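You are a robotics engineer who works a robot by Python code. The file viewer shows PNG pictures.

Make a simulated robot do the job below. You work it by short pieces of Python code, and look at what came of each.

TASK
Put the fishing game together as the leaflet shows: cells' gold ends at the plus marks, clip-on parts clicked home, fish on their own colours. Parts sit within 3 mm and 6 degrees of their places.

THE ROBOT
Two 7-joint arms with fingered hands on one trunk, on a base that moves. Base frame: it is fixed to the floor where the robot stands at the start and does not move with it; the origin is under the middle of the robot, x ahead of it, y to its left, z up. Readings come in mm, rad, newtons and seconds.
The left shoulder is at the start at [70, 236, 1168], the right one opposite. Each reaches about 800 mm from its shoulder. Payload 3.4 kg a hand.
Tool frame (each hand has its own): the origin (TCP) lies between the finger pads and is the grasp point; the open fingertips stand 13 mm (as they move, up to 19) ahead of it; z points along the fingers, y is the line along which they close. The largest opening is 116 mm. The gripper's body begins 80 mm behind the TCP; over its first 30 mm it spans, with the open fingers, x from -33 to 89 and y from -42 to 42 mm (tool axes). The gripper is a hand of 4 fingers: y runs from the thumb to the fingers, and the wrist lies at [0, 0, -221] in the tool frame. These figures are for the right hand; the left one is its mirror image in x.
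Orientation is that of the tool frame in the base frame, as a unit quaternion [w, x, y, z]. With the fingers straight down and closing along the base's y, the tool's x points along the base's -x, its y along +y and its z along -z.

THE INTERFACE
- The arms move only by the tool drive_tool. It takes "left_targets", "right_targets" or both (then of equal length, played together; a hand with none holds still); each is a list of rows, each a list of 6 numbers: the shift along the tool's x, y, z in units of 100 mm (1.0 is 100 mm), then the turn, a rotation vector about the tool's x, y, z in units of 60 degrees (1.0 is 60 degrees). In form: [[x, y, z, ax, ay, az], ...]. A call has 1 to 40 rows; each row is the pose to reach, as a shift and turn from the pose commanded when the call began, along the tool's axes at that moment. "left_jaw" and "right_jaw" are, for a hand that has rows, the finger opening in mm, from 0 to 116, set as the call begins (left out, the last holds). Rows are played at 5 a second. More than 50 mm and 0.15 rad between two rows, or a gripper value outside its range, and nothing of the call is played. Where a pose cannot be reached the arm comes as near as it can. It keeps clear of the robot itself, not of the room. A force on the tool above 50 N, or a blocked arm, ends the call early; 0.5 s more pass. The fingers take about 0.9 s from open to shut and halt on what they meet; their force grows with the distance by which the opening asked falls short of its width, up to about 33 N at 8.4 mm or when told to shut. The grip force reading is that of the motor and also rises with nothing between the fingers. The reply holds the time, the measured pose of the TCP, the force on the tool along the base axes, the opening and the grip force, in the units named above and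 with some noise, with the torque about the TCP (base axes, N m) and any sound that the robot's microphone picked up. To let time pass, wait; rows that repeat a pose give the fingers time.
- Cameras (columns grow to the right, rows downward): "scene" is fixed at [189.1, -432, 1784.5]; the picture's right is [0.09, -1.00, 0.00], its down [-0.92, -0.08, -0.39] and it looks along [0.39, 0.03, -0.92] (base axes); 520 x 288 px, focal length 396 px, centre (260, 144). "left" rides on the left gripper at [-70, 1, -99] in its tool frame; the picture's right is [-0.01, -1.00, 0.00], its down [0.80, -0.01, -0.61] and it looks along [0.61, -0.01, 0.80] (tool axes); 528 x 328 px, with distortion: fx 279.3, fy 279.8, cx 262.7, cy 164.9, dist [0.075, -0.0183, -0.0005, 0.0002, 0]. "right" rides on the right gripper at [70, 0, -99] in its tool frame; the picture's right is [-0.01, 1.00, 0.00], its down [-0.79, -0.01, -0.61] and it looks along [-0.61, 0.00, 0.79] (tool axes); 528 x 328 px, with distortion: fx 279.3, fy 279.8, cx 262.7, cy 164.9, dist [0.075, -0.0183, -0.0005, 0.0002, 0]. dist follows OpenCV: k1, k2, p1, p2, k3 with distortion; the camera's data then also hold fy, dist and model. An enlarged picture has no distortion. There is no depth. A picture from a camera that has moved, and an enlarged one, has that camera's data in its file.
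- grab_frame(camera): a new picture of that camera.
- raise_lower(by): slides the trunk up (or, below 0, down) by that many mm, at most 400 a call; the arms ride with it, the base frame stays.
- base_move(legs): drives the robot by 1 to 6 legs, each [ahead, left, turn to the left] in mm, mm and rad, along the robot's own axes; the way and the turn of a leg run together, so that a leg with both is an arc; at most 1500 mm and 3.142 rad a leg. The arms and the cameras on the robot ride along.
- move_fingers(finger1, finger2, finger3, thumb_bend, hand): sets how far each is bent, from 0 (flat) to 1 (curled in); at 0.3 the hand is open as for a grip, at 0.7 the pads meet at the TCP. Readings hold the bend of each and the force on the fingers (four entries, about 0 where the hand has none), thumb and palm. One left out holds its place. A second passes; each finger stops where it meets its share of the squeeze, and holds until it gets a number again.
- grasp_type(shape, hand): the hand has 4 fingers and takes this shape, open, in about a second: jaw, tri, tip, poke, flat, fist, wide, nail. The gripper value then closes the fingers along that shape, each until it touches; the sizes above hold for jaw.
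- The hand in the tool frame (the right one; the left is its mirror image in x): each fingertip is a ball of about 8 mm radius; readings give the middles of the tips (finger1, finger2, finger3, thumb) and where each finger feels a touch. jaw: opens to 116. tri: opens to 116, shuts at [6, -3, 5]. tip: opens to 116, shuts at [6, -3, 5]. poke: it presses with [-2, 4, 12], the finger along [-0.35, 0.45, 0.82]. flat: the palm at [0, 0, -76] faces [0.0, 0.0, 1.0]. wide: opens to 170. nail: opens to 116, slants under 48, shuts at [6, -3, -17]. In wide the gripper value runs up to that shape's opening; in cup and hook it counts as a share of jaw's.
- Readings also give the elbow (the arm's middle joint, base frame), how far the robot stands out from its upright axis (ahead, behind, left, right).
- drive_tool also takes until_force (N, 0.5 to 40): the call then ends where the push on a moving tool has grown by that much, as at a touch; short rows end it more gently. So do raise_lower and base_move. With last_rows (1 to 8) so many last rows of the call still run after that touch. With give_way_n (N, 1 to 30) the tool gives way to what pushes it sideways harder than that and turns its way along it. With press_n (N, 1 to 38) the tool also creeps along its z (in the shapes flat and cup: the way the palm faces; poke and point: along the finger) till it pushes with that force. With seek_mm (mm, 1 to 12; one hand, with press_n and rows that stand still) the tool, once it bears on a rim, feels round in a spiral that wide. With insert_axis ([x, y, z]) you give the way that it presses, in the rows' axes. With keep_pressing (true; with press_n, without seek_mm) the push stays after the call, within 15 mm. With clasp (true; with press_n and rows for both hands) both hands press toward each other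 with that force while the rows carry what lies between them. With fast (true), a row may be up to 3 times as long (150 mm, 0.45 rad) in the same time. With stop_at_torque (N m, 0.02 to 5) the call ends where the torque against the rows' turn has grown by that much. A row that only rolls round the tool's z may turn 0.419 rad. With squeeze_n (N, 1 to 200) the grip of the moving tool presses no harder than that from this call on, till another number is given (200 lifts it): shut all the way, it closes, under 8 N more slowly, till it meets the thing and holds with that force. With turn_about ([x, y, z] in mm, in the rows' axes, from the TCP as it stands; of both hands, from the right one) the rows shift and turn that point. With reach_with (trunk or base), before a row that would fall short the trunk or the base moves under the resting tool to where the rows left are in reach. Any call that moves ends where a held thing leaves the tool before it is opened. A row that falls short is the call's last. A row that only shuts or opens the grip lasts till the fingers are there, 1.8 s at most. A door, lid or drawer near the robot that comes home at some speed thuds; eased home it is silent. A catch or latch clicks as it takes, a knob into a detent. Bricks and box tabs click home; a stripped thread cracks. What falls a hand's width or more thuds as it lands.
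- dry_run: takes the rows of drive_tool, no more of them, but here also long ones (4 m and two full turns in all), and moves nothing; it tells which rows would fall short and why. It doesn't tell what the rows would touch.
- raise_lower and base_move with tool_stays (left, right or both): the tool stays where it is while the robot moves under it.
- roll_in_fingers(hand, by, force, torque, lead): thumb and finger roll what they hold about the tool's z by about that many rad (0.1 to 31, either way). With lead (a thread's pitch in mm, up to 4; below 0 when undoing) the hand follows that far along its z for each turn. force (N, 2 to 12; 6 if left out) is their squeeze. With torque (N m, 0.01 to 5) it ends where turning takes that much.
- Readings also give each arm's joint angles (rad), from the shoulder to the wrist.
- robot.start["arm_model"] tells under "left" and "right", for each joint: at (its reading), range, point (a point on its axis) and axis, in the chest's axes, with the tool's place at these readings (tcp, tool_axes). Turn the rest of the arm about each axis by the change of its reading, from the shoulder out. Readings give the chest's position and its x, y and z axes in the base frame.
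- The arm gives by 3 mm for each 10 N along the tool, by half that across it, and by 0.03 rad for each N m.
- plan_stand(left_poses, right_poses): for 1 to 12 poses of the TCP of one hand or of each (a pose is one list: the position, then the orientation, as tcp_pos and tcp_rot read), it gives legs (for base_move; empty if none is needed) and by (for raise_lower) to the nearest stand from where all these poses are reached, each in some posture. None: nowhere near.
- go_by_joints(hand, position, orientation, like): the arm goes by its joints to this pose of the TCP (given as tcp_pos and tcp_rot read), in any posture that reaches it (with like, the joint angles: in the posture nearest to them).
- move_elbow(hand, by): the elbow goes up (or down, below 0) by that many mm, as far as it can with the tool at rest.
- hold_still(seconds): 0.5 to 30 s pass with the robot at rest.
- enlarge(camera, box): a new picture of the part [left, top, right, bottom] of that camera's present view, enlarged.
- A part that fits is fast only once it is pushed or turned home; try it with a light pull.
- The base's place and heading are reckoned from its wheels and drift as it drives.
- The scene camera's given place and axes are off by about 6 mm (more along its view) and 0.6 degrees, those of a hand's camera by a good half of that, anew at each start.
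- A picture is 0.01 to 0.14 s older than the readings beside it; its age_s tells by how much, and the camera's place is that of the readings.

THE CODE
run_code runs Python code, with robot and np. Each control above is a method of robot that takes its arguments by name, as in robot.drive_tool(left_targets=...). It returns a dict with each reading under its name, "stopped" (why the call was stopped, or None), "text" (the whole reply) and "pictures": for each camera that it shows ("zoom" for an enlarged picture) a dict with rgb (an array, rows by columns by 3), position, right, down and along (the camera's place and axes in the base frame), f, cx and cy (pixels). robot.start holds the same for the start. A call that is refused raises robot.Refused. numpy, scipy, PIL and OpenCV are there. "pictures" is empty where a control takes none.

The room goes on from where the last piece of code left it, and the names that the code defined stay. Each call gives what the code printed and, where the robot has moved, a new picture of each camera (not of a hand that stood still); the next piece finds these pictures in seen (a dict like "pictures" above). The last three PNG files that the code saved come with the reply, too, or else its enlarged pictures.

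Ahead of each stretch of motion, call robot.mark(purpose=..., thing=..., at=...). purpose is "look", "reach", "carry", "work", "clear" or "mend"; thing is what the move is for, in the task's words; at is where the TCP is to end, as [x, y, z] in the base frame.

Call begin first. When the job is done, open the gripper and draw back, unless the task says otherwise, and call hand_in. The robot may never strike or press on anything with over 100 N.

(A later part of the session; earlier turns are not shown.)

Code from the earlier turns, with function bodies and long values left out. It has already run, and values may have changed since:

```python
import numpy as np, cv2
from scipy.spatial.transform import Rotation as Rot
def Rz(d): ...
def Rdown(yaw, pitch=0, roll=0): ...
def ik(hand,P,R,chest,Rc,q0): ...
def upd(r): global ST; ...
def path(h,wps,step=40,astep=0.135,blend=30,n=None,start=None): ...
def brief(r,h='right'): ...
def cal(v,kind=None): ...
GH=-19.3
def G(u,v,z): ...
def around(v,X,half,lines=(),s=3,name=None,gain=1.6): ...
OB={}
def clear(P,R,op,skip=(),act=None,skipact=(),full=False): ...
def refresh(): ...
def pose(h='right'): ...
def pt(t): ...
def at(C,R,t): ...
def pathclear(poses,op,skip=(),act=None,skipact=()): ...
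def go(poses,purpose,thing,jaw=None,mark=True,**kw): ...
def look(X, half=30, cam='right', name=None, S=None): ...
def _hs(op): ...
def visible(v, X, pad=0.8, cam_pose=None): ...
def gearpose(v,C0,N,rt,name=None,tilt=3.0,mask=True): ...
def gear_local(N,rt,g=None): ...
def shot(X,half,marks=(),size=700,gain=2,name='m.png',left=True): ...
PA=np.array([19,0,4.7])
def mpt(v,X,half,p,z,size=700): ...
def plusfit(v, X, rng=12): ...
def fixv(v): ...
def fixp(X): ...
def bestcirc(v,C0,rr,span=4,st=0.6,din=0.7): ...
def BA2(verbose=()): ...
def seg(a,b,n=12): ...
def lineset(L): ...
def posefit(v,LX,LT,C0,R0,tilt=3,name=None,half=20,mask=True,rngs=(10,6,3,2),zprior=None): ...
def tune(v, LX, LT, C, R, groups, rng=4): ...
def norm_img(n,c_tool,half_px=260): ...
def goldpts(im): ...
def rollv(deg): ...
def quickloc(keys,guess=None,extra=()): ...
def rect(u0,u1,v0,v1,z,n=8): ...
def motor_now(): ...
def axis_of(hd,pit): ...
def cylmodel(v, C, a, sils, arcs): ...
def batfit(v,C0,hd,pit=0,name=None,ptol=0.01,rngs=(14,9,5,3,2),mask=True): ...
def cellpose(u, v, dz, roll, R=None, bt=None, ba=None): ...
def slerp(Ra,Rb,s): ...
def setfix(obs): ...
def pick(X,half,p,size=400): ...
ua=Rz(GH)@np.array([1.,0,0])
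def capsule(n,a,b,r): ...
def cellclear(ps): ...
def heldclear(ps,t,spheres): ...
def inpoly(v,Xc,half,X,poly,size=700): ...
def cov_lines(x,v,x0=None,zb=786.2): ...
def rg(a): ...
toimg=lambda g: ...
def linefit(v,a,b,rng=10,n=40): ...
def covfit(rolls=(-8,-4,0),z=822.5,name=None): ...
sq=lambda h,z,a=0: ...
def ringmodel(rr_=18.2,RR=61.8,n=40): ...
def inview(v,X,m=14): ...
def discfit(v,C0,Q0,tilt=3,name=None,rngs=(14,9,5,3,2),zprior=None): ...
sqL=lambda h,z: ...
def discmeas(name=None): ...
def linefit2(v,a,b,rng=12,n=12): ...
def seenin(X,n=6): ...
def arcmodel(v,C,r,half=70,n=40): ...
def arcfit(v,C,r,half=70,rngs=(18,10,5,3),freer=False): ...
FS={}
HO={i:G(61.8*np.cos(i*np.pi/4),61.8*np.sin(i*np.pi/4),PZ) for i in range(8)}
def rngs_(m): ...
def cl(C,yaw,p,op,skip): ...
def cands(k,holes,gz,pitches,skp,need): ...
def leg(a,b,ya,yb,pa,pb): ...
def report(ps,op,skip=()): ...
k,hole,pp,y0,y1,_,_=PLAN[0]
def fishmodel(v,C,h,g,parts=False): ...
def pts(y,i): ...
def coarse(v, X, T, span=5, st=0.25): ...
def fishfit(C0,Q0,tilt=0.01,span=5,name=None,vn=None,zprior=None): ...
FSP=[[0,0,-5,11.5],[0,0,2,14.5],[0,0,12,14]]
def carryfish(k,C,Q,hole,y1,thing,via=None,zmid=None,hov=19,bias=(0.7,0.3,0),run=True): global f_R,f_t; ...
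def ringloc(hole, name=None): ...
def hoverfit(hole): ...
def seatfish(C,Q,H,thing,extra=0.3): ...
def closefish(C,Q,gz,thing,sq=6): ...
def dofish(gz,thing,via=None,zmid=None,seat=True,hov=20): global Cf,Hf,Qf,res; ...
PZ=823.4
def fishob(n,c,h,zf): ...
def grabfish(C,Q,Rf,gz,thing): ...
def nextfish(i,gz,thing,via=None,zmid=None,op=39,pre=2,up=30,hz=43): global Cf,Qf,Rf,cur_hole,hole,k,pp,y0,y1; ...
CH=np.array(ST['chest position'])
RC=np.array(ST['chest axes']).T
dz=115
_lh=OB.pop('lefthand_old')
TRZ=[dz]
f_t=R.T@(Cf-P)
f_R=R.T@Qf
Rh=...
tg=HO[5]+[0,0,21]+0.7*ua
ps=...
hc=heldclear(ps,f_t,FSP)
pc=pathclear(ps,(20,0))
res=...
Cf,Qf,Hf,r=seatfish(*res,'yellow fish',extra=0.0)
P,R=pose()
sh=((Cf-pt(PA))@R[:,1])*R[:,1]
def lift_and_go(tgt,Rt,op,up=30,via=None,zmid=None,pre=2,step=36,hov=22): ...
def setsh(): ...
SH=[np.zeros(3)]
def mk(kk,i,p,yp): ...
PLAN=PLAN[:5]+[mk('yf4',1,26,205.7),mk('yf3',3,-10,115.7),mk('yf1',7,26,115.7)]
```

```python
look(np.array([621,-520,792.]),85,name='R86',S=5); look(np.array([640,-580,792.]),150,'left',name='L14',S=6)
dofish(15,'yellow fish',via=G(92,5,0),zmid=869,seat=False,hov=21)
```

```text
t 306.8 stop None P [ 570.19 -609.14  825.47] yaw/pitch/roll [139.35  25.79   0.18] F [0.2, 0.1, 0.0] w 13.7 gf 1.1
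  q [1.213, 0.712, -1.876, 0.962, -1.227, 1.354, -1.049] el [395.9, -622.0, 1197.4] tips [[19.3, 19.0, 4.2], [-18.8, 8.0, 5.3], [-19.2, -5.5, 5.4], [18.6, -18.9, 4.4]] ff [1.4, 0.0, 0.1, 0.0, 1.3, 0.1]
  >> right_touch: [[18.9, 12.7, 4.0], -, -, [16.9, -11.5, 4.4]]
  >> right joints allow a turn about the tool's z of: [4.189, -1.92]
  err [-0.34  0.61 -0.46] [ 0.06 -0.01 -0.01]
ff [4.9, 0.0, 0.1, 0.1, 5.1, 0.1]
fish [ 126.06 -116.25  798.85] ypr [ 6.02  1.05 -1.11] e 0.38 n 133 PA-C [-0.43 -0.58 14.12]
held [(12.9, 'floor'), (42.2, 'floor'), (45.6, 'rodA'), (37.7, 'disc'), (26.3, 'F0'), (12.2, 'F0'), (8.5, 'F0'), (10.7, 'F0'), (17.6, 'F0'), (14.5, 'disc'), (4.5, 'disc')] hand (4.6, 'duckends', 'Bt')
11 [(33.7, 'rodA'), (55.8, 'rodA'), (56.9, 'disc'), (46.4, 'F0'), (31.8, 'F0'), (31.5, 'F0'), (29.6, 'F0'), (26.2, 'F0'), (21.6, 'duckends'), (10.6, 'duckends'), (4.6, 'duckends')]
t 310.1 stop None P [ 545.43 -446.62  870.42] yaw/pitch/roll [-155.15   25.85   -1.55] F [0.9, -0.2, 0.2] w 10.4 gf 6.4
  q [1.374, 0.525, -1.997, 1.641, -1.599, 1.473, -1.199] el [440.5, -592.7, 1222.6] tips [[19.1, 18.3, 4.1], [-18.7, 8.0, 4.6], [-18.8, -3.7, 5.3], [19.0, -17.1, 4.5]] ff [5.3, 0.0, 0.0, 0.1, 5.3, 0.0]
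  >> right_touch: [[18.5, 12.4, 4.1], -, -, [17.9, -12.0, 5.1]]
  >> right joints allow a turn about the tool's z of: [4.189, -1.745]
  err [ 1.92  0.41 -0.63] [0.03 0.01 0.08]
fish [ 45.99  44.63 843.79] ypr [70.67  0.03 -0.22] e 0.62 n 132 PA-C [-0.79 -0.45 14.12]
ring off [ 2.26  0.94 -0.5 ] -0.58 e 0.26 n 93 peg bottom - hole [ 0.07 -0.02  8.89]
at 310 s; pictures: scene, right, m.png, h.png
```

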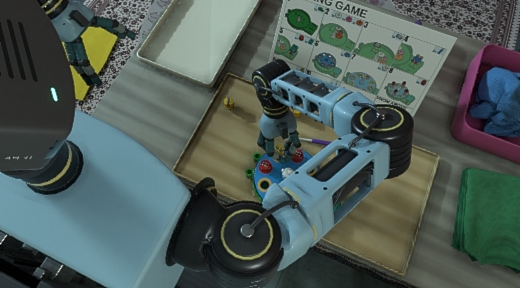

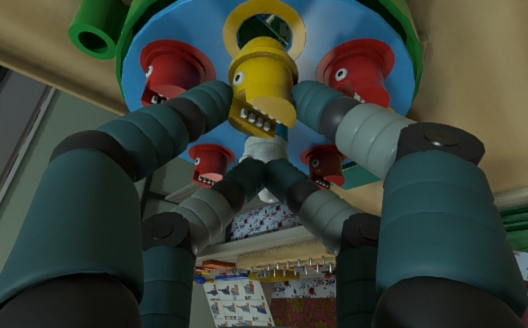

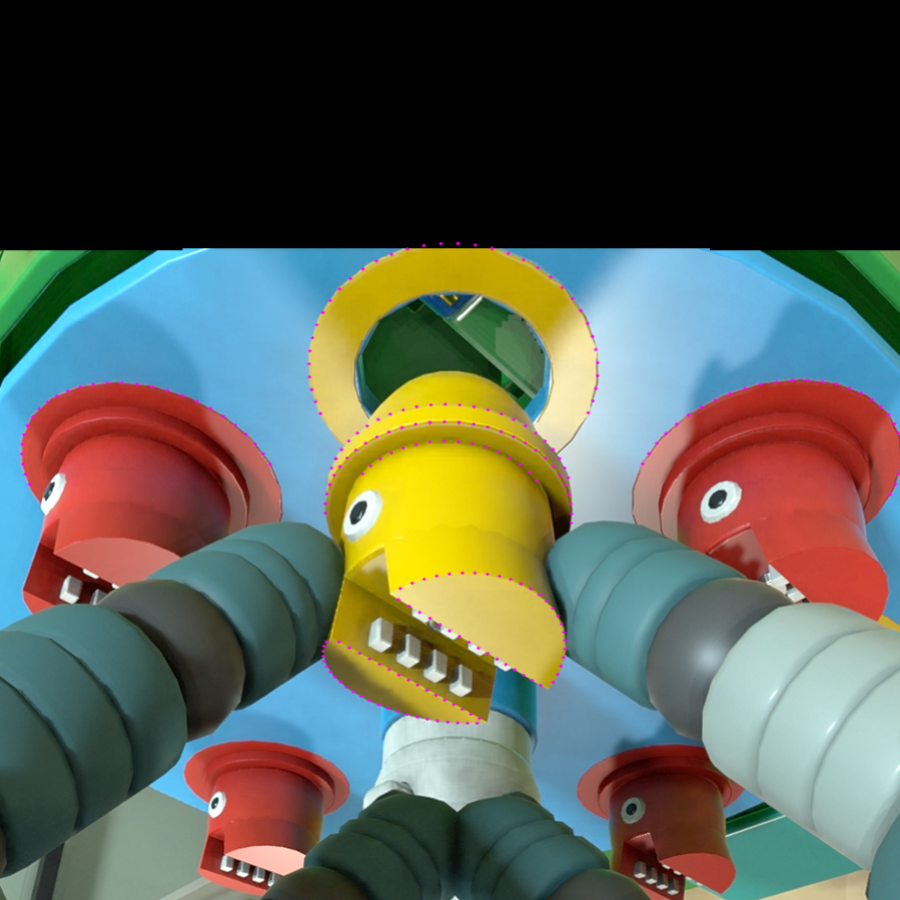

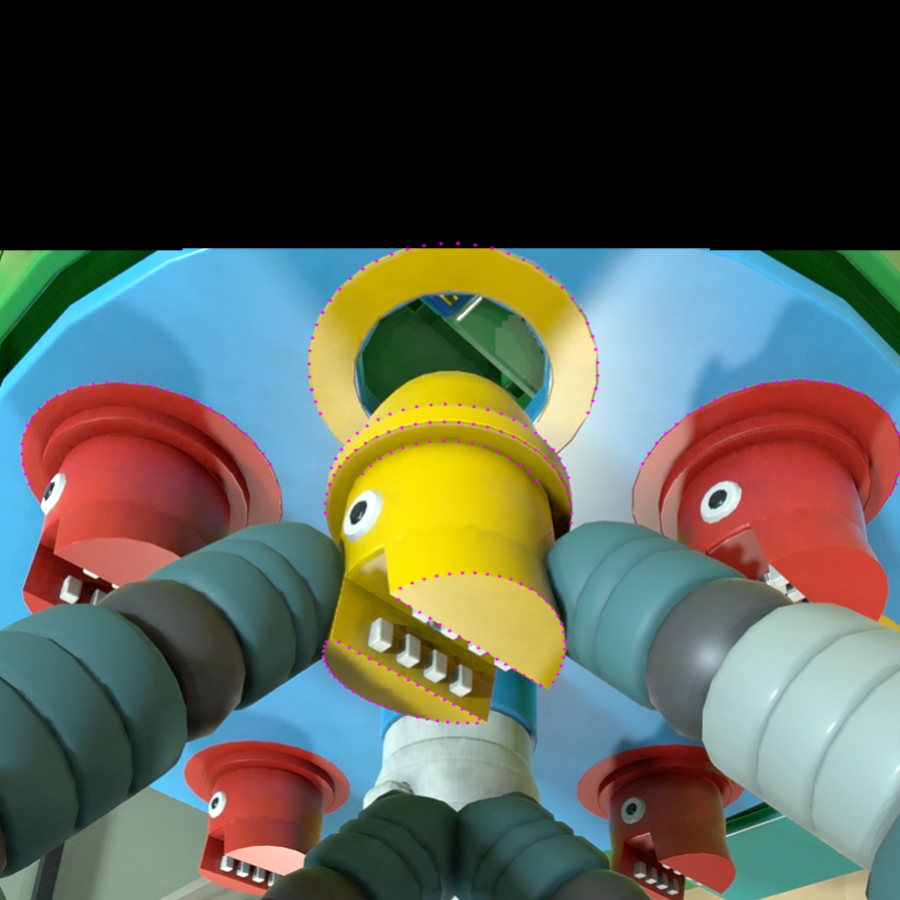

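```python
Cf,Qf,Hf,r=seatfish(*res,'yellow fish',extra=0.0)
setsh(); P,R=pose()
for op in (8,14,20,29,33): print(op,[clear(P+SH[0]-(Hf-HO[hole])+[0,0,z],R,op,skip=('disc',)) for z in (0,10,20)])
```

```text
t 312.2 stop None P [ 545.65 -446.29  849.67] yaw/pitch/roll [-155.13   25.77   -1.51] F [0.7, -0.2, -0.1] w 10.4 gf 6.5
  q [1.332, 0.499, -2.009, 1.583, -1.621, 1.44, -1.215] el [442.8, -589.3, 1213.9] tips [[19.1, 18.3, 4.1], [-18.7, 8.0, 4.6], [-18.8, -3.7, 5.3], [18.1, -16.7, 4.3]] ff [5.2, 0.0, 0.0, 0.0, 5.3, 0.0]
  >> right_touch: [[17.9, 12.1, 3.7], -, -, [18.3, -12.1, 5.5]]
  >> right joints allow a turn about the tool's z of: [4.189, -1.745]
  err [0.17 0.34 0.12] [-0.07 -0.23  0.02]
fish [ 45.92  44.88 823.05] ypr [70.76  0.29  0.13] e 0.49 n 131 PA-C [-1.03 -0.43 14.13]
ring off [ 2.14  1.45 -0.55] e 0.21 n 26 collar - hole [ 0.08 -0.27  0.21]
8 [(4.0, 'duckends', 'Bt'), (4.0, 'duckends', 'Bt'), (4.9, 'duckends', 'Bt')]
14 [(4.7, 'duckends', 'Bt'), (4.7, 'duckends', 'Bt'), (5.7, 'duckends', 'Bt')]
20 [(6.1, 'duckends', 'Bt'), (6.1, 'duckends', 'Bt'), (7.0, 'duckends', 'Bt')]
29 [(6.9, 'F0', 'At'), (7.9, 'F0', 'At'), (9.7, 'duckends', 'Bt')]
33 [(5.8, 'F0', 'At'), (6.5, 'F0', 'At'), (10.1, 'F0', 'At')]
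at 312 s; pictures: scene, right, m.png
```

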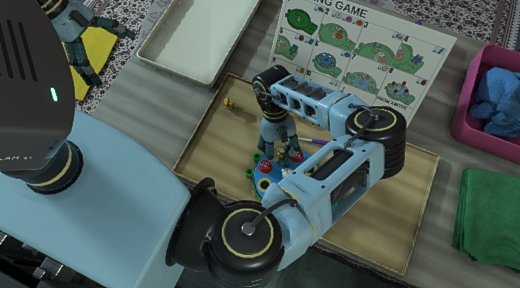

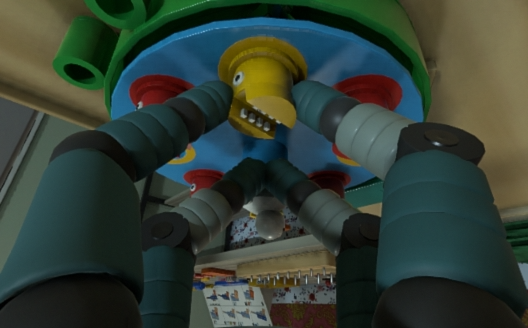

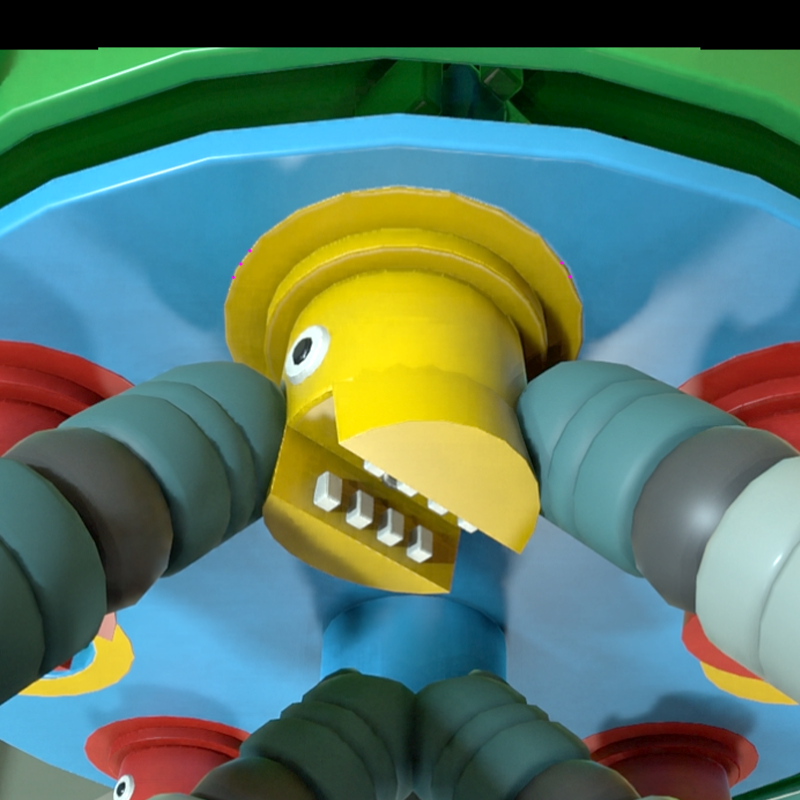

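```python
fishob('F1',HO[1],GH+90,PZ); LASTF='F1'
nextfish(6,15.5,'yellow fish',op=33,hz=42)
```

```text
(11.1, 'F0', 'At')
13 [(3.4, 'F1'), (3.0, 'F1'), (7.1, 'F1'), (24.2, 'F1'), (27.9, 'F1'), (33.1, 'F1'), (31.4, 'F1'), (32.5, 'F1'), (40.8, 'F0'), (46.0, 'yf3'), (36.8, 'yf3'), (23.8, 'yf3'), (15.3, 'yf3')]
t 316.2 stop None P [ 679.09 -476.02  842.98] yaw/pitch/roll [161.95  -9.92  -0.02] F [0.4, -0.5, 0.2] w 32.7 gf 0.0
  q [1.302, 0.618, -1.918, 1.552, -1.984, 0.986, -0.48] el [418.8, -606.9, 1211.3] tips [[18.5, 24.3, 5.2], [-19.4, 25.5, 5.7], [-18.5, -25.3, 5.3], [18.9, -24.6, 5.2]] ff [0.0, 0.1, 0.1, 0.0, 0.0, 0.0]
  >> right joints allow a turn about the tool's z of: [3.665, -2.618]
  err [-1.49 -1.98  1.35] [0.05 0.07 0.15]
fish [194.19  53.07 798.9 ] ypr [116.73  -0.03  -0.01] e 0.29 n 150 PA-C [ 3.29  1.21 42.73]
t 317.9 stop None P [ 682.07 -473.84  814.35] yaw/pitch/roll [161.91  -9.73  -0.04] F [0.9, 0.3, 0.0] w 38.3 gf 0.0
  q [1.246, 0.565, -1.925, 1.454, -1.997, 0.935, -0.497] el [423.6, -596.3, 1200.2] tips [[19.2, 27.3, 5.0], [-19.4, 27.1, 5.3], [-18.7, -28.2, 4.6], [18.6, -27.6, 4.9]] ff [0.0, 0.0, 0.0, 0.0, 0.0, 0.0]
  >> right joints allow a turn about the tool's z of: [3.665, -2.618]
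  err [-0.85  1.05 -1.37] [0.12 0.24 0.11]
fish [193.02  54.15 797.66] ypr [116.79  -0.04  -0.02] e 0.29 n 150 PA-C [-0.   -0.66 15.28]
at 318 s; pictures: scene, right, h.png, m.png
```

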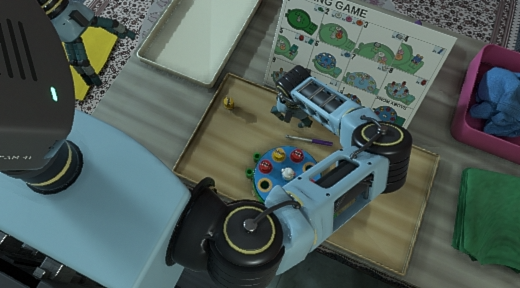

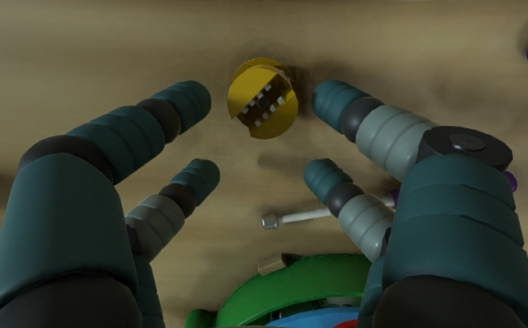

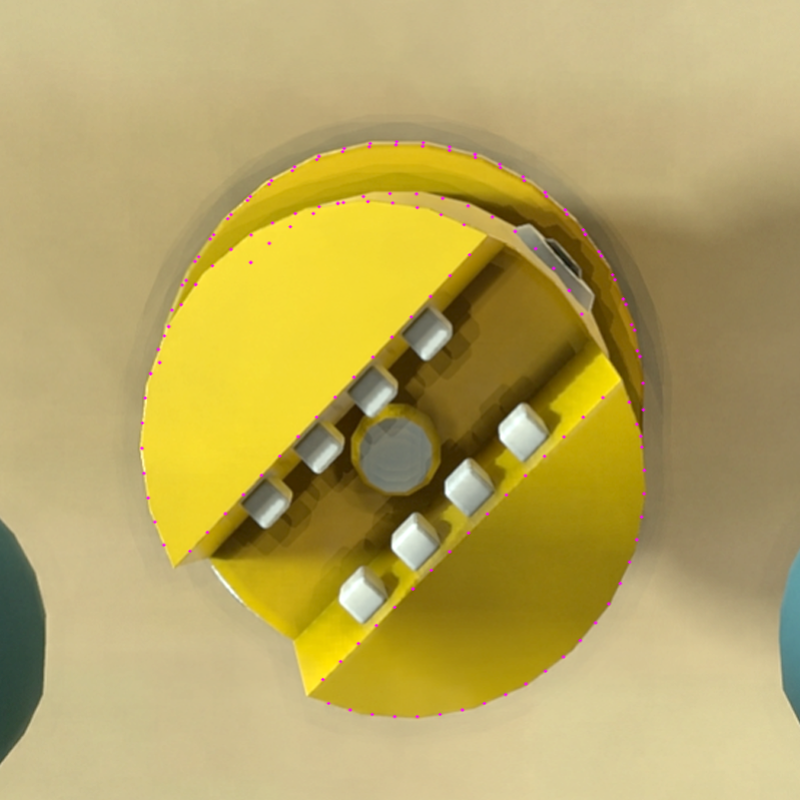

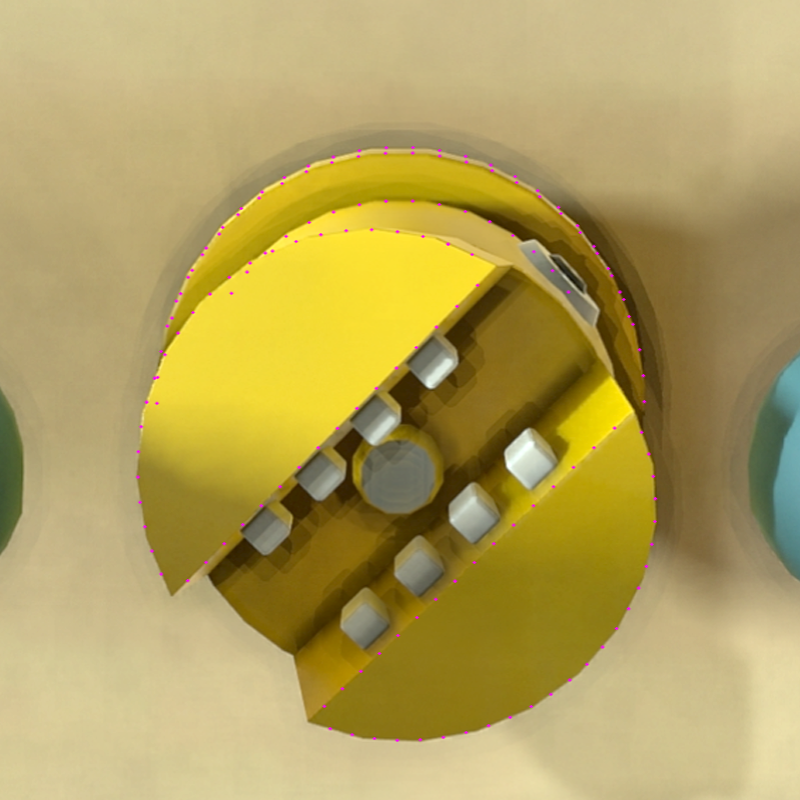

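```python
look(np.array([626,-480,792.]),50,name='R87',S=6)
dofish(15.3,'yellow fish',via=G(80,62,0),zmid=873,seat=True,hov=21)
setsh(); P,R=pose()
for op in (29,33): print(op,[clear(P+SH[0]-(Hf-HO[hole])+[0,0,z],R,op,skip=('disc',)) for z in (0,10,20)])
```

```text
t 320.1 stop None P [ 682.83 -471.39  814.45] yaw/pitch/roll [161.46  -9.73  -0.07] F [2.0, -0.1, -0.2] w 13.9 gf 5.9
  q [1.244, 0.562, -1.923, 1.45, -1.998, 0.937, -0.489] el [425.1, -595.3, 1197.7] tips [[19.2, 17.3, 5.1], [-19.1, 5.8, 4.0], [-19.3, -6.2, 3.9], [19.1, -17.1, 3.4]] ff [5.8, 0.1, 0.0, 0.1, 5.8, 0.0]
  >> right_touch: [[17.9, 11.7, 4.1], -, -, [19.0, -12.2, 3.7]]
  >> right joints allow a turn about the tool's z of: [3.665, -2.618]
  err [0.66 2.16 0.08] [ 0.03 -0.01 -0.44]
fish [192.59  57.41 799.53] ypr [115.03  -1.34  -1.13] e 0.26 n 118 PA-C [-0.32  0.19 13.5 ]
held [(12.4, 'floor'), (41.5, 'floor'), (52.6, 'floor'), (49.3, 'rodA'), (35.1, 'F1'), (14.5, 'F1'), (9.7, 'F1'), (8.6, 'F2'), (15.0, 'F2'), (13.7, 'disc'), (4.5, 'disc')] hand (13.1, 'F2', 'At')
11 [(26.9, 'floor'), (50.4, 'rodA'), (55.1, 'disc'), (35.7, 'F1'), (26.0, 'F1'), (28.7, 'F2'), (24.4, 'F2'), (13.5, 'duckends'), (27.1, 'F2'), (18.4, 'F2'), (13.1, 'F2')]
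t 322.9 stop None P [ 464.39 -399.15  858.89] yaw/pitch/roll [117.65 -10.17   1.65] F [0.1, 0.4, 0.8] w 14.0 gf 5.9
  q [1.159, 0.794, -2.021, 2.299, -2.41, 1.417, 0.89] el [366.3, -632.5, 1188.2] tips [[19.2, 17.3, 5.1], [-19.1, 5.8, 4.0], [-19.3, -6.2, 3.9], [19.1, -17.1, 3.4]] ff [5.8, 0.0, 0.0, 0.0, 5.8, 0.1]
  >> right_touch: [[17.5, 11.9, 3.3], -, -, [19.1, -11.5, 4.5]]
  >> right joints allow a turn about the tool's z of: [2.618, -4.189]
  err [-1.37 -4.28 -0.4 ] [-0.27 -0.21  0.21]
fish [-42.8   39.47 844.26] ypr [70.49  0.68 -0.01] e 0.29 n 120 PA-C [-0.22 -0.26 13.36]
ring off [ 0.62 -0.28  0.52] -0.38 e 0.2 n 59 peg bottom - hole [ 0.29 -4.09  8.34]
t 324.7 stop None P [ 465.79 -395.1   838.2 ] yaw/pitch/roll [117.49  -9.81   1.19] F [0.2, -0.3, -0.2] w 14.0 gf 5.8
  q [1.136, 0.756, -2.054, 2.238, -2.447, 1.367, 0.909] el [375.1, -626.1, 1181.9] tips [[19.2, 17.3, 5.1], [-19.1, 5.8, 4.0], [-19.3, -6.2, 3.9], [19.1, -17.1, 3.4]] ff [6.0, 0.0, 0.0, 0.0, 5.8, 0.0]
  >> right_touch: [[18.5, 11.6, 3.5], -, -, [19.3, -12.3, 3.5]]
  >> right joints allow a turn about the tool's z of: [2.618, -4.189]
  err [ 0.47  0.38 -0.16] [ 0.08 -0.08 -0.29]
fish [-42.78  44.09 823.4 ] ypr [70.15 -0.44 -0.23] e 0.45 n 121 PA-C [-0.4   0.02 13.41]
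ring off [ 0.59 -0.49 -0.25] e 0.24 n 52 collar - hole [0.33 0.88 0.25]
29 [(3.6, 'F2', 'At'), (5.9, 'F2', 'At'), (9.7, 'F2', 'At')]
33 [(2.7, 'F2', 'At'), (4.6, 'F2', 'At'), (8.3, 'F2', 'At')]
at 325 s; pictures: scene, right, h.png, m.png
```

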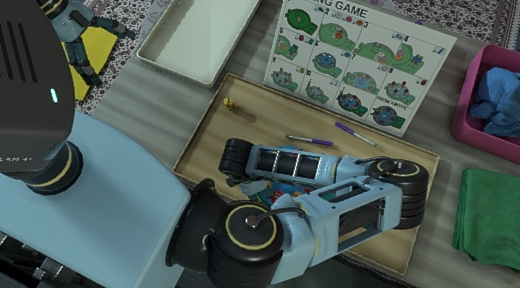

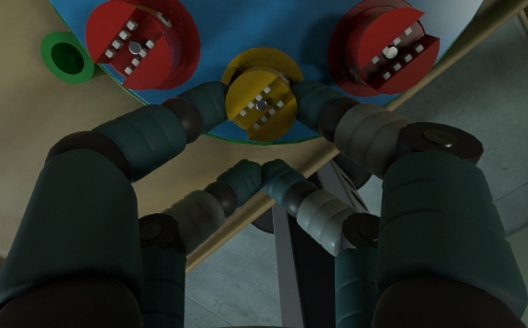

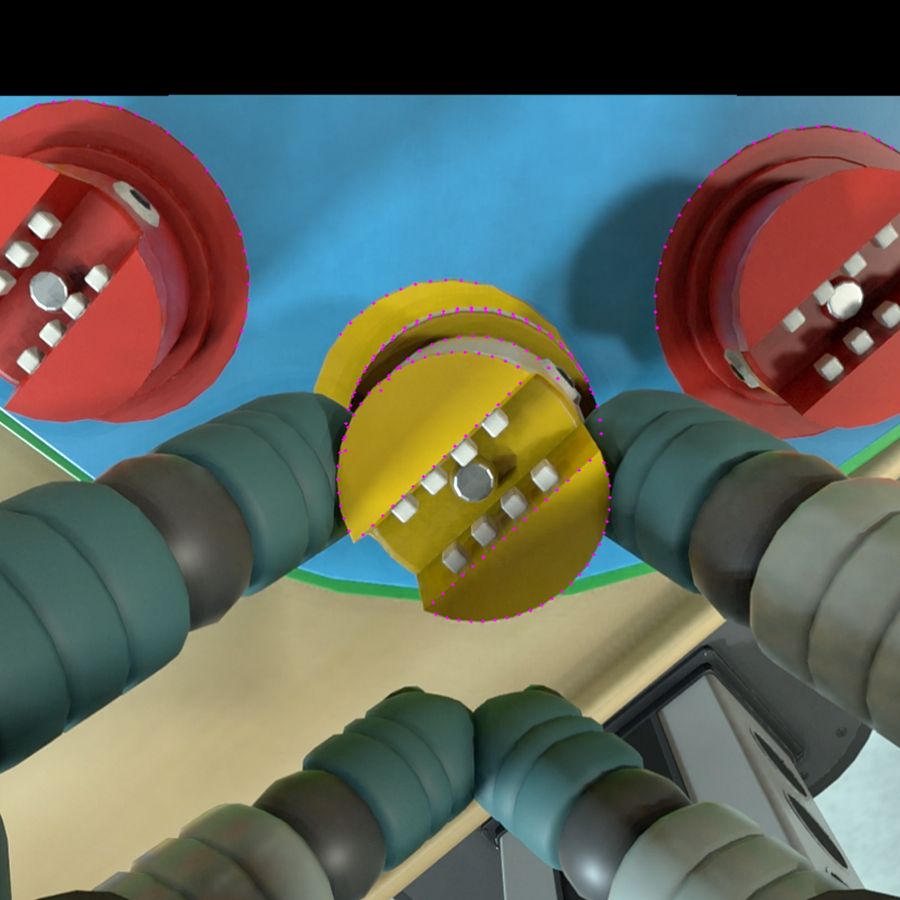

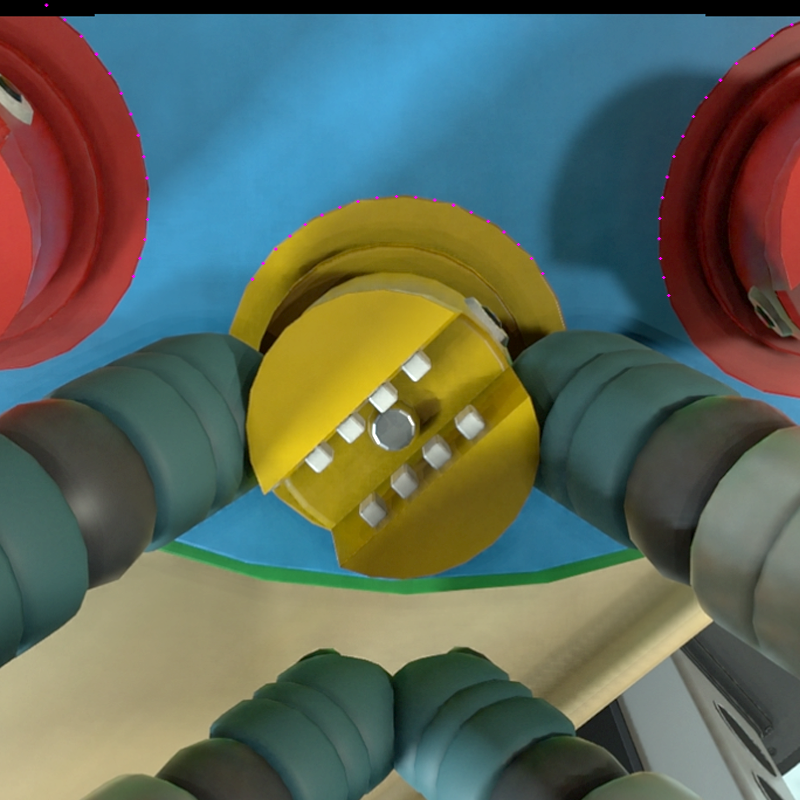

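```python
fishob('F3',HO[3],GH+90,PZ); LASTF='F3'
nextfish(7,15,'yellow fish',op=32,hz=42)
```

```text
(5.0, 'F2', 'At')
15 [(2.0, 'F3'), (1.8, 'F3'), (6.7, 'F3'), (23.6, 'F3'), (23.9, 'F3'), (25.8, 'F2'), (27.7, 'F2'), (41.6, 'F2'), (58.5, 'hold1'), (70.8, 'hold1'), (58.0, 'yf1'), (45.2, 'yf1'), (35.7, 'yf1'), (24.2, 'yf1'), (15.0, 'yf1')]
t 328.9 stop None P [ 715.47 -276.29  851.72] yaw/pitch/roll [51.19 25.76  0.23] F [0.7, 0.5, 0.0] w 32.8 gf 0.0
  q [0.963, 0.375, -1.52, 1.473, -2.066, 0.902, 1.449] el [432.3, -545.7, 1134.2] tips [[19.6, 24.4, 4.6], [-19.0, 24.3, 4.2], [-18.9, -23.8, 5.3], [18.5, -23.2, 4.5]] ff [0.0, 0.0, 0.0, 0.1, 0.0, 0.1]
  >> right joints allow a turn about the tool's z of: [2.094, -4.538]
  err [-0.44  2.71 -1.13] [-0.06  0.31  0.34]
fish [135.74 236.15 797.18] ypr [ 5.95  0.   -0.01] e 0.52 n 128 PA-C [ 1.09  1.52 42.05]
t 330.6 stop None P [ 716.05 -278.03  825.05] yaw/pitch/roll [50.99 26.1  -0.2 ] F [-0.1, -0.1, -0.1] w 38.9 gf 0.0
  q [0.922, 0.346, -1.532, 1.391, -2.087, 0.841, 1.419] el [429.4, -539.3, 1124.3] tips [[18.7, 26.6, 5.7], [-19.4, 26.7, 4.2], [-18.7, -28.2, 4.5], [19.0, -26.7, 4.6]] ff [0.0, 0.0, 0.0, 0.0, 0.0, 0.0]
  >> right joints allow a turn about the tool's z of: [2.094, -4.538]
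  err [-0.7   0.76  0.32] [-0.04 -0.21 -0.05]
fish [135.07 235.19 797.67] ypr [ 6.23 -0.01 -0.01] e 0.6 n 150 PA-C [ 1.31 -0.31 14.8 ]
at 331 s; pictures: scene, right, h.png, m.png
```

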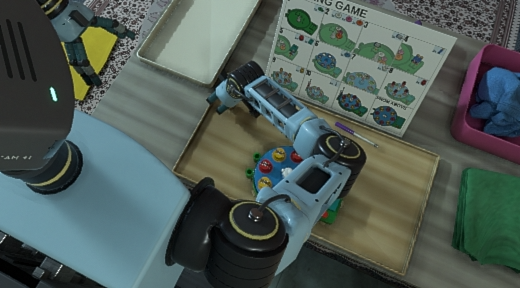

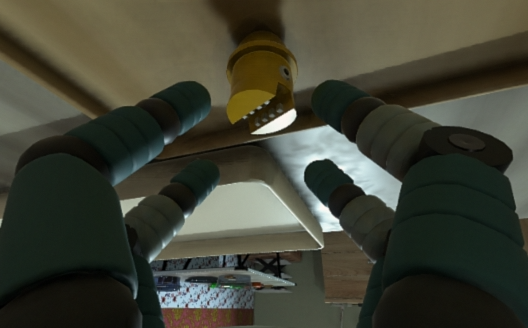

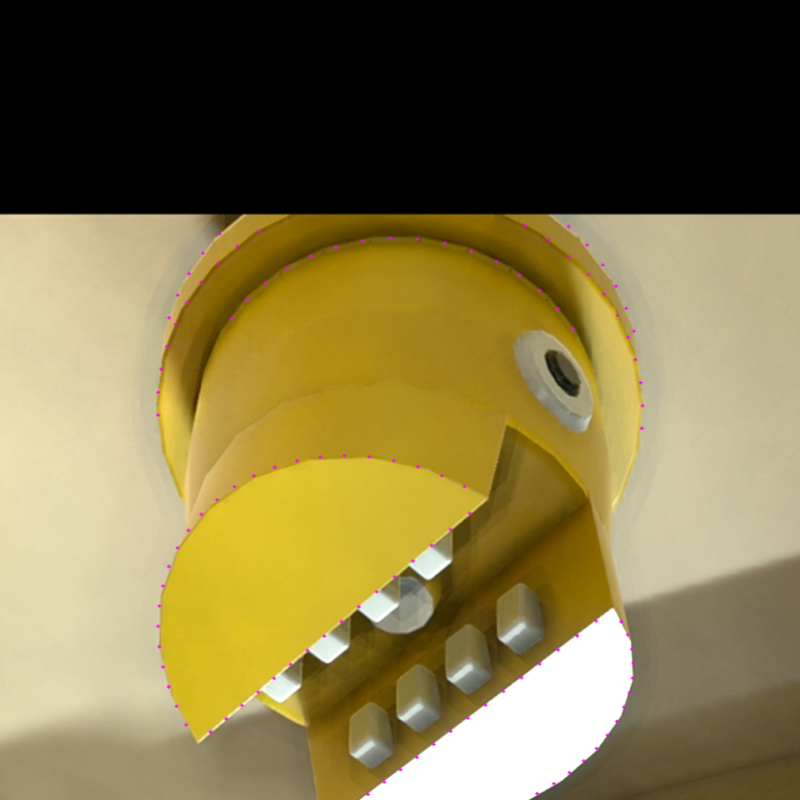

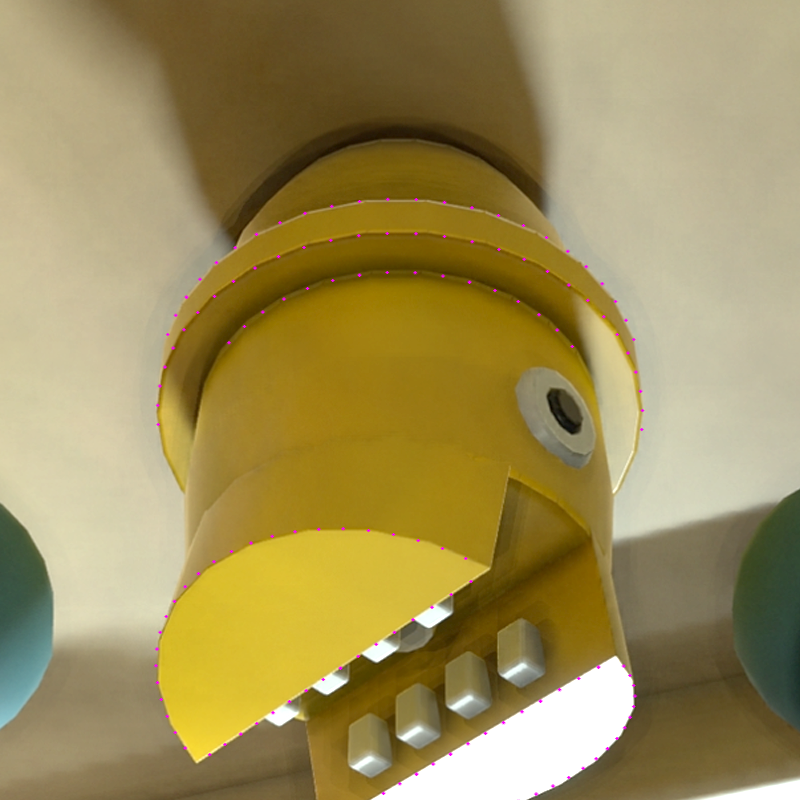

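```python
Cf,Qf,ok=closefish(Cf,Qf,15,'yellow fish')
if ok: res=carryfish(k,Cf,Qf,hole,y1,'yellow fish',via=G(98,40,0),zmid=872,hov=21,bias=(2.2,-1.0,0))
```

```text
t 332.3 stop None P [ 716.41 -278.09  824.3 ] yaw/pitch/roll [50.91 26.18 -0.05] F [0.0, 0.1, -0.2] w 14.6 gf 0.0
  q [0.922, 0.346, -1.532, 1.388, -2.086, 0.84, 1.415] el [429.4, -539.3, 1124.3] tips [[18.7, 18.7, 5.6], [-18.8, 9.1, 5.3], [-18.7, -6.7, 5.3], [18.5, -20.7, 5.4]] ff [0.4, 0.0, 0.0, 0.0, 0.2, 0.0]
  >> right_touch: [[18.1, 11.9, 3.4], -, -, [18.8, -13.2, 5.0]]
  >> right joints allow a turn about the tool's z of: [2.094, -4.538]
  err [ 0.62  1.25 -0.93] [ 0.15  0.06 -0.01]
ff [5.1, 0.0, 0.0, 0.0, 5.1, 0.0]
fish [136.33 234.92 798.49] ypr [5.28 0.42 0.51] e 0.57 n 130 PA-C [ 1.34  0.7  13.12]
held [(12.1, 'floor'), (41.6, 'floor'), (49.0, 'floor'), (53.1, 'floor'), (57.2, 'floor'), (61.3, 'floor'), (43.4, 'F1'), (32.5, 'F1'), (11.9, 'F0'), (7.7, 'F0'), (17.3, 'F0'), (14.2, 'disc'), (4.5, 'disc')] hand (4.3, 'duckends', 'Bt')
13 [(32.3, 'floor'), (61.9, 'floor'), (69.2, 'floor'), (73.3, 'floor'), (77.3, 'floor'), (58.4, 'F1'), (41.6, 'F1'), (35.5, 'F1'), (28.9, 'F0'), (28.8, 'F0'), (19.1, 'duckhead'), (9.0, 'duckends'), (4.3, 'duckends')]
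t 336.2 stop None P [ 519.94 -514.99  870.31] yaw/pitch/roll [116.53  26.02  -0.7 ] F [-0.5, 0.1, 0.0] w 14.0 gf 5.7
  q [0.949, 1.098, -1.468, 1.702, -1.452, 1.26, -0.316] el [288.8, -662.6, 1196.3] tips [[18.6, 17.0, 5.0], [-19.5, 6.7, 3.4], [-19.1, -3.9, 4.6], [19.7, -18.0, 4.0]] ff [5.1, 0.0, 0.0, 0.0, 5.2, 0.0]
  >> right_touch: [[19.1, 10.5, 3.6], -, -, [19.3, -12.8, 4.4]]
  >> right joints allow a turn about the tool's z of: [3.316, -2.618]
  err [-0.81 -4.    0.22] [-0.11  0.01 -0.09]
fish [ 46.8  -48.86 844.75] ypr [69.72 -0.08 -0.39] e 0.54 n 133 PA-C [ 1.66  1.04 13.  ]
ring off [ 0.26 -1.91  0.3 ] -1.31 e 0.25 n 92 peg bottom - hole [ 2.92 -3.23  9.04]
at 336 s; pictures: scene, right, m.png
```

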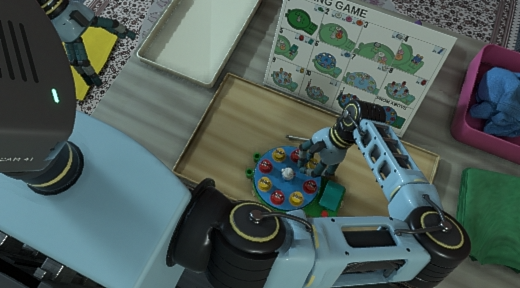

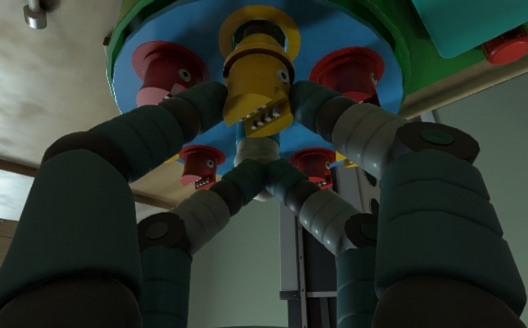

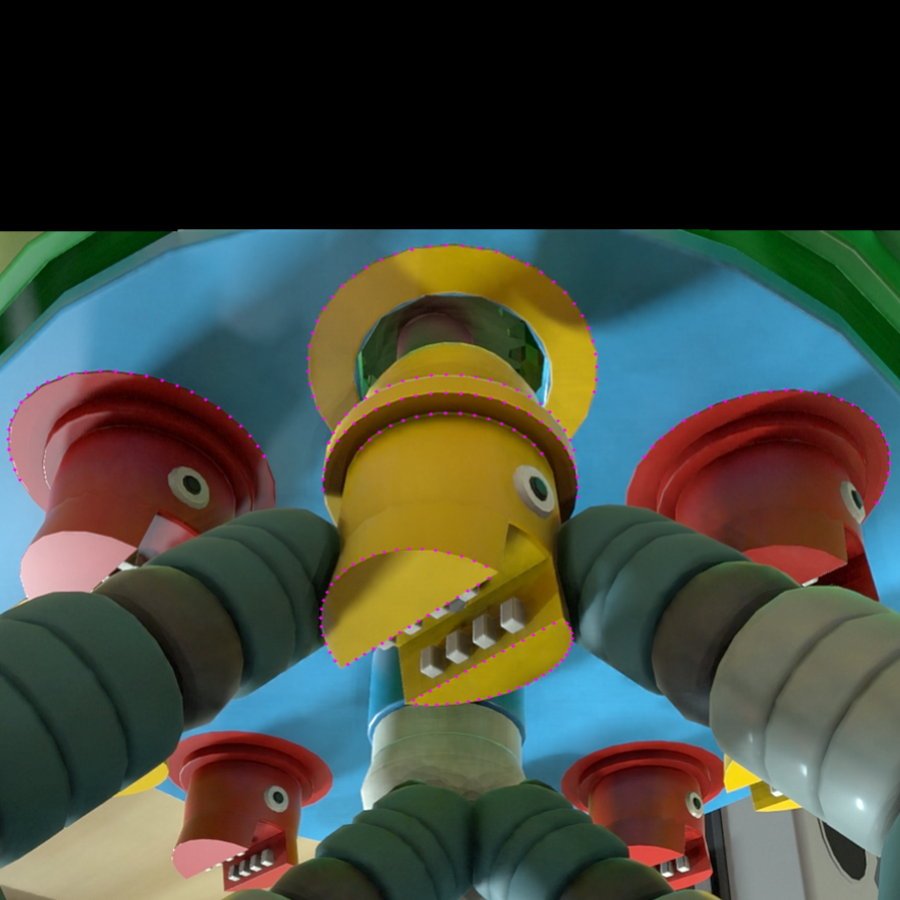

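```python
import inspect
print(pose())
```

```text
(array([ 519.94, -514.99,  870.31]), array([[ 0.4 , -0.9 , -0.18],
       [-0.8 , -0.44,  0.4 ],
       [-0.44, -0.01, -0.9 ]]))
at 336 s; pictures: none, as the robot has not moved
```

```python
print(list(OB.keys()))
C,Q,H=res
P,R=pose(); t_=R.T@(C-P)
h=Rot.from_matrix(Q).as_euler('ZYX',degrees=True)[0]; dh=(GH+90-h+90)%180-90
w=np.cross(Q[:,2],[0,0,1.]); R2=Rz(dh)@Rot.from_rotvec(w*0.7).as_matrix()@R
print(dh,np.degrees(w),t_, C[2]-H[2])
pf=at(np.array([H[0],H[1],H[2]]),R2,t_)
for op in [22,27,33]:
    print(op,clear(*pf,op))
v=look(H+[0,0,20],70,cam='right',name='a.png')
v=look(H+[0,0,20],70,cam='left',name='b.png')
```

```text
['floor', 'wall', 'hold1', 'hold2', 'deck', 'rim0', 'rim1', 'rim2', 'rim3', 'rodA', 'rodB', 'leaflet', 'lefthand', 'knob', 'cover', 'disc', 'dischub', 'duck', 'duckhead', 'duckends', 'F0', 'F6', 'F4', 'F2', 'F5', 'F1', 'F3']
0.9754349002153333 [ 0.06  0.4  -0.  ] [26.19 -0.9  15.67] 21.043477623268473
22 (3.8, 'disc', 'At')
27 (3.8, 'disc', 'At')
33 (3.8, 'F6', 'At')
at 336 s; pictures: 2398_zoom.png, 2401_zoom.png, 2402_zoom.png
```

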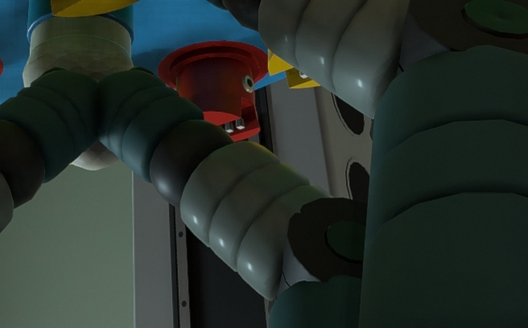

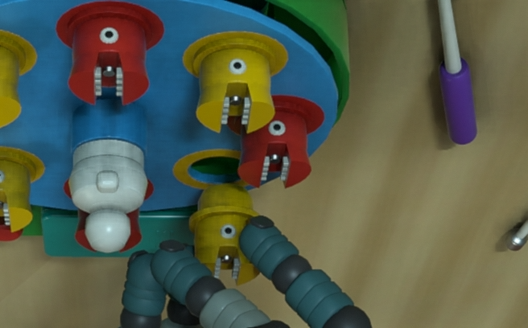

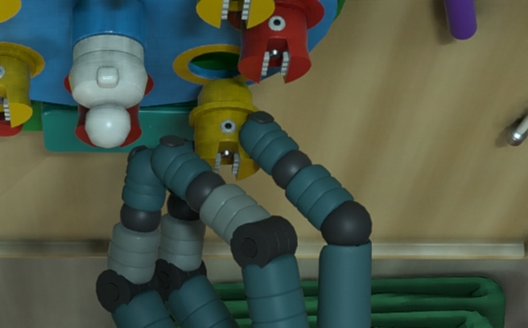

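```python
Cf,Qf,Hf,r=seatfish(*res,'yellow fish',extra=0.0)
print(r['stopped'], Cf-Hf, Rot.from_matrix(Qf).as_euler('ZYX',degrees=True))
```

```text
t 338.1 stop None P [ 518.94 -509.45  849.18] yaw/pitch/roll [117.56  26.06  -0.65] F [0.1, 1.1, -0.4] w 14.0 gf 5.4
  q [0.922, 1.058, -1.482, 1.658, -1.473, 1.232, -0.34] el [295.2, -653.6, 1187.4] tips [[18.6, 17.0, 5.0], [-19.5, 6.7, 3.4], [-19.1, -3.9, 4.6], [19.7, -18.0, 4.0]] ff [5.2, 0.0, 0.0, 0.1, 5.1, 0.1]
  >> right_touch: [[18.9, 11.0, 4.1], -, -, [19.1, -12.5, 3.9]]
  >> right joints allow a turn about the tool's z of: [3.316, -2.618]
  err [ 0.72  1.71 -0.14] [-0.02 -0.22  0.07]
fish [ 44.31 -43.86 823.84] ypr [70.79 -0.08 -0.23] e 0.5 n 133 PA-C [ 1.84  1.02 12.77]
ring off [ 0.61 -0.37 -0.55] e 0.23 n 40 collar - hole [0.01 0.21 0.99]
None [0.08 0.19 0.99] [70.79 -0.08 -0.23]
at 338 s; pictures: scene, right, m.png
```

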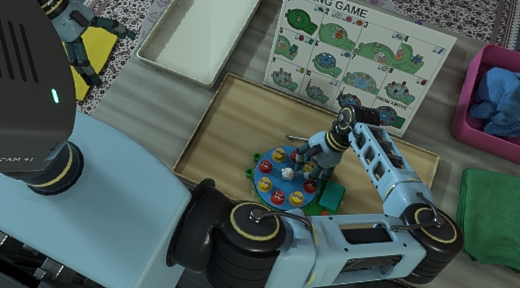

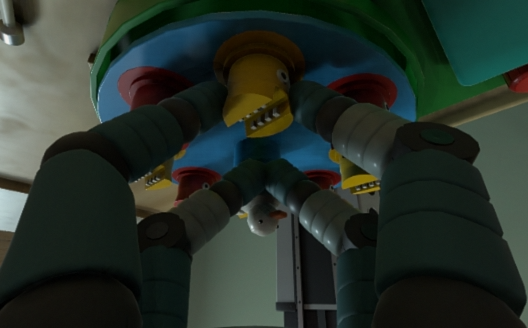

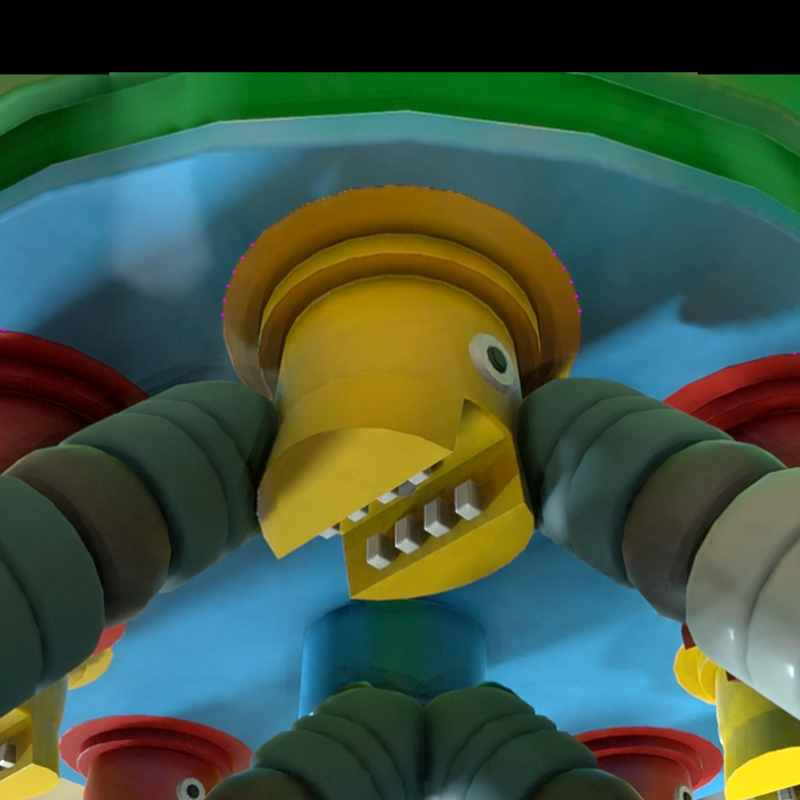

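```python
vL=look([635,-585,792],130,cam='left',name='L20')
around(vL,[635,-585,792],140,[],1200,'a.png',1.3)
vS=look([635,-585,792],130,cam='scene',name='S20')
around(vS,[635,-585,792],140,[],1000,'b.png',1.3)
around(cal('R86'),[620,-520,792],90,[],1200,'c.png',1.5)
```

```text
at 338 s; pictures: a.png, b.png, c.png
```

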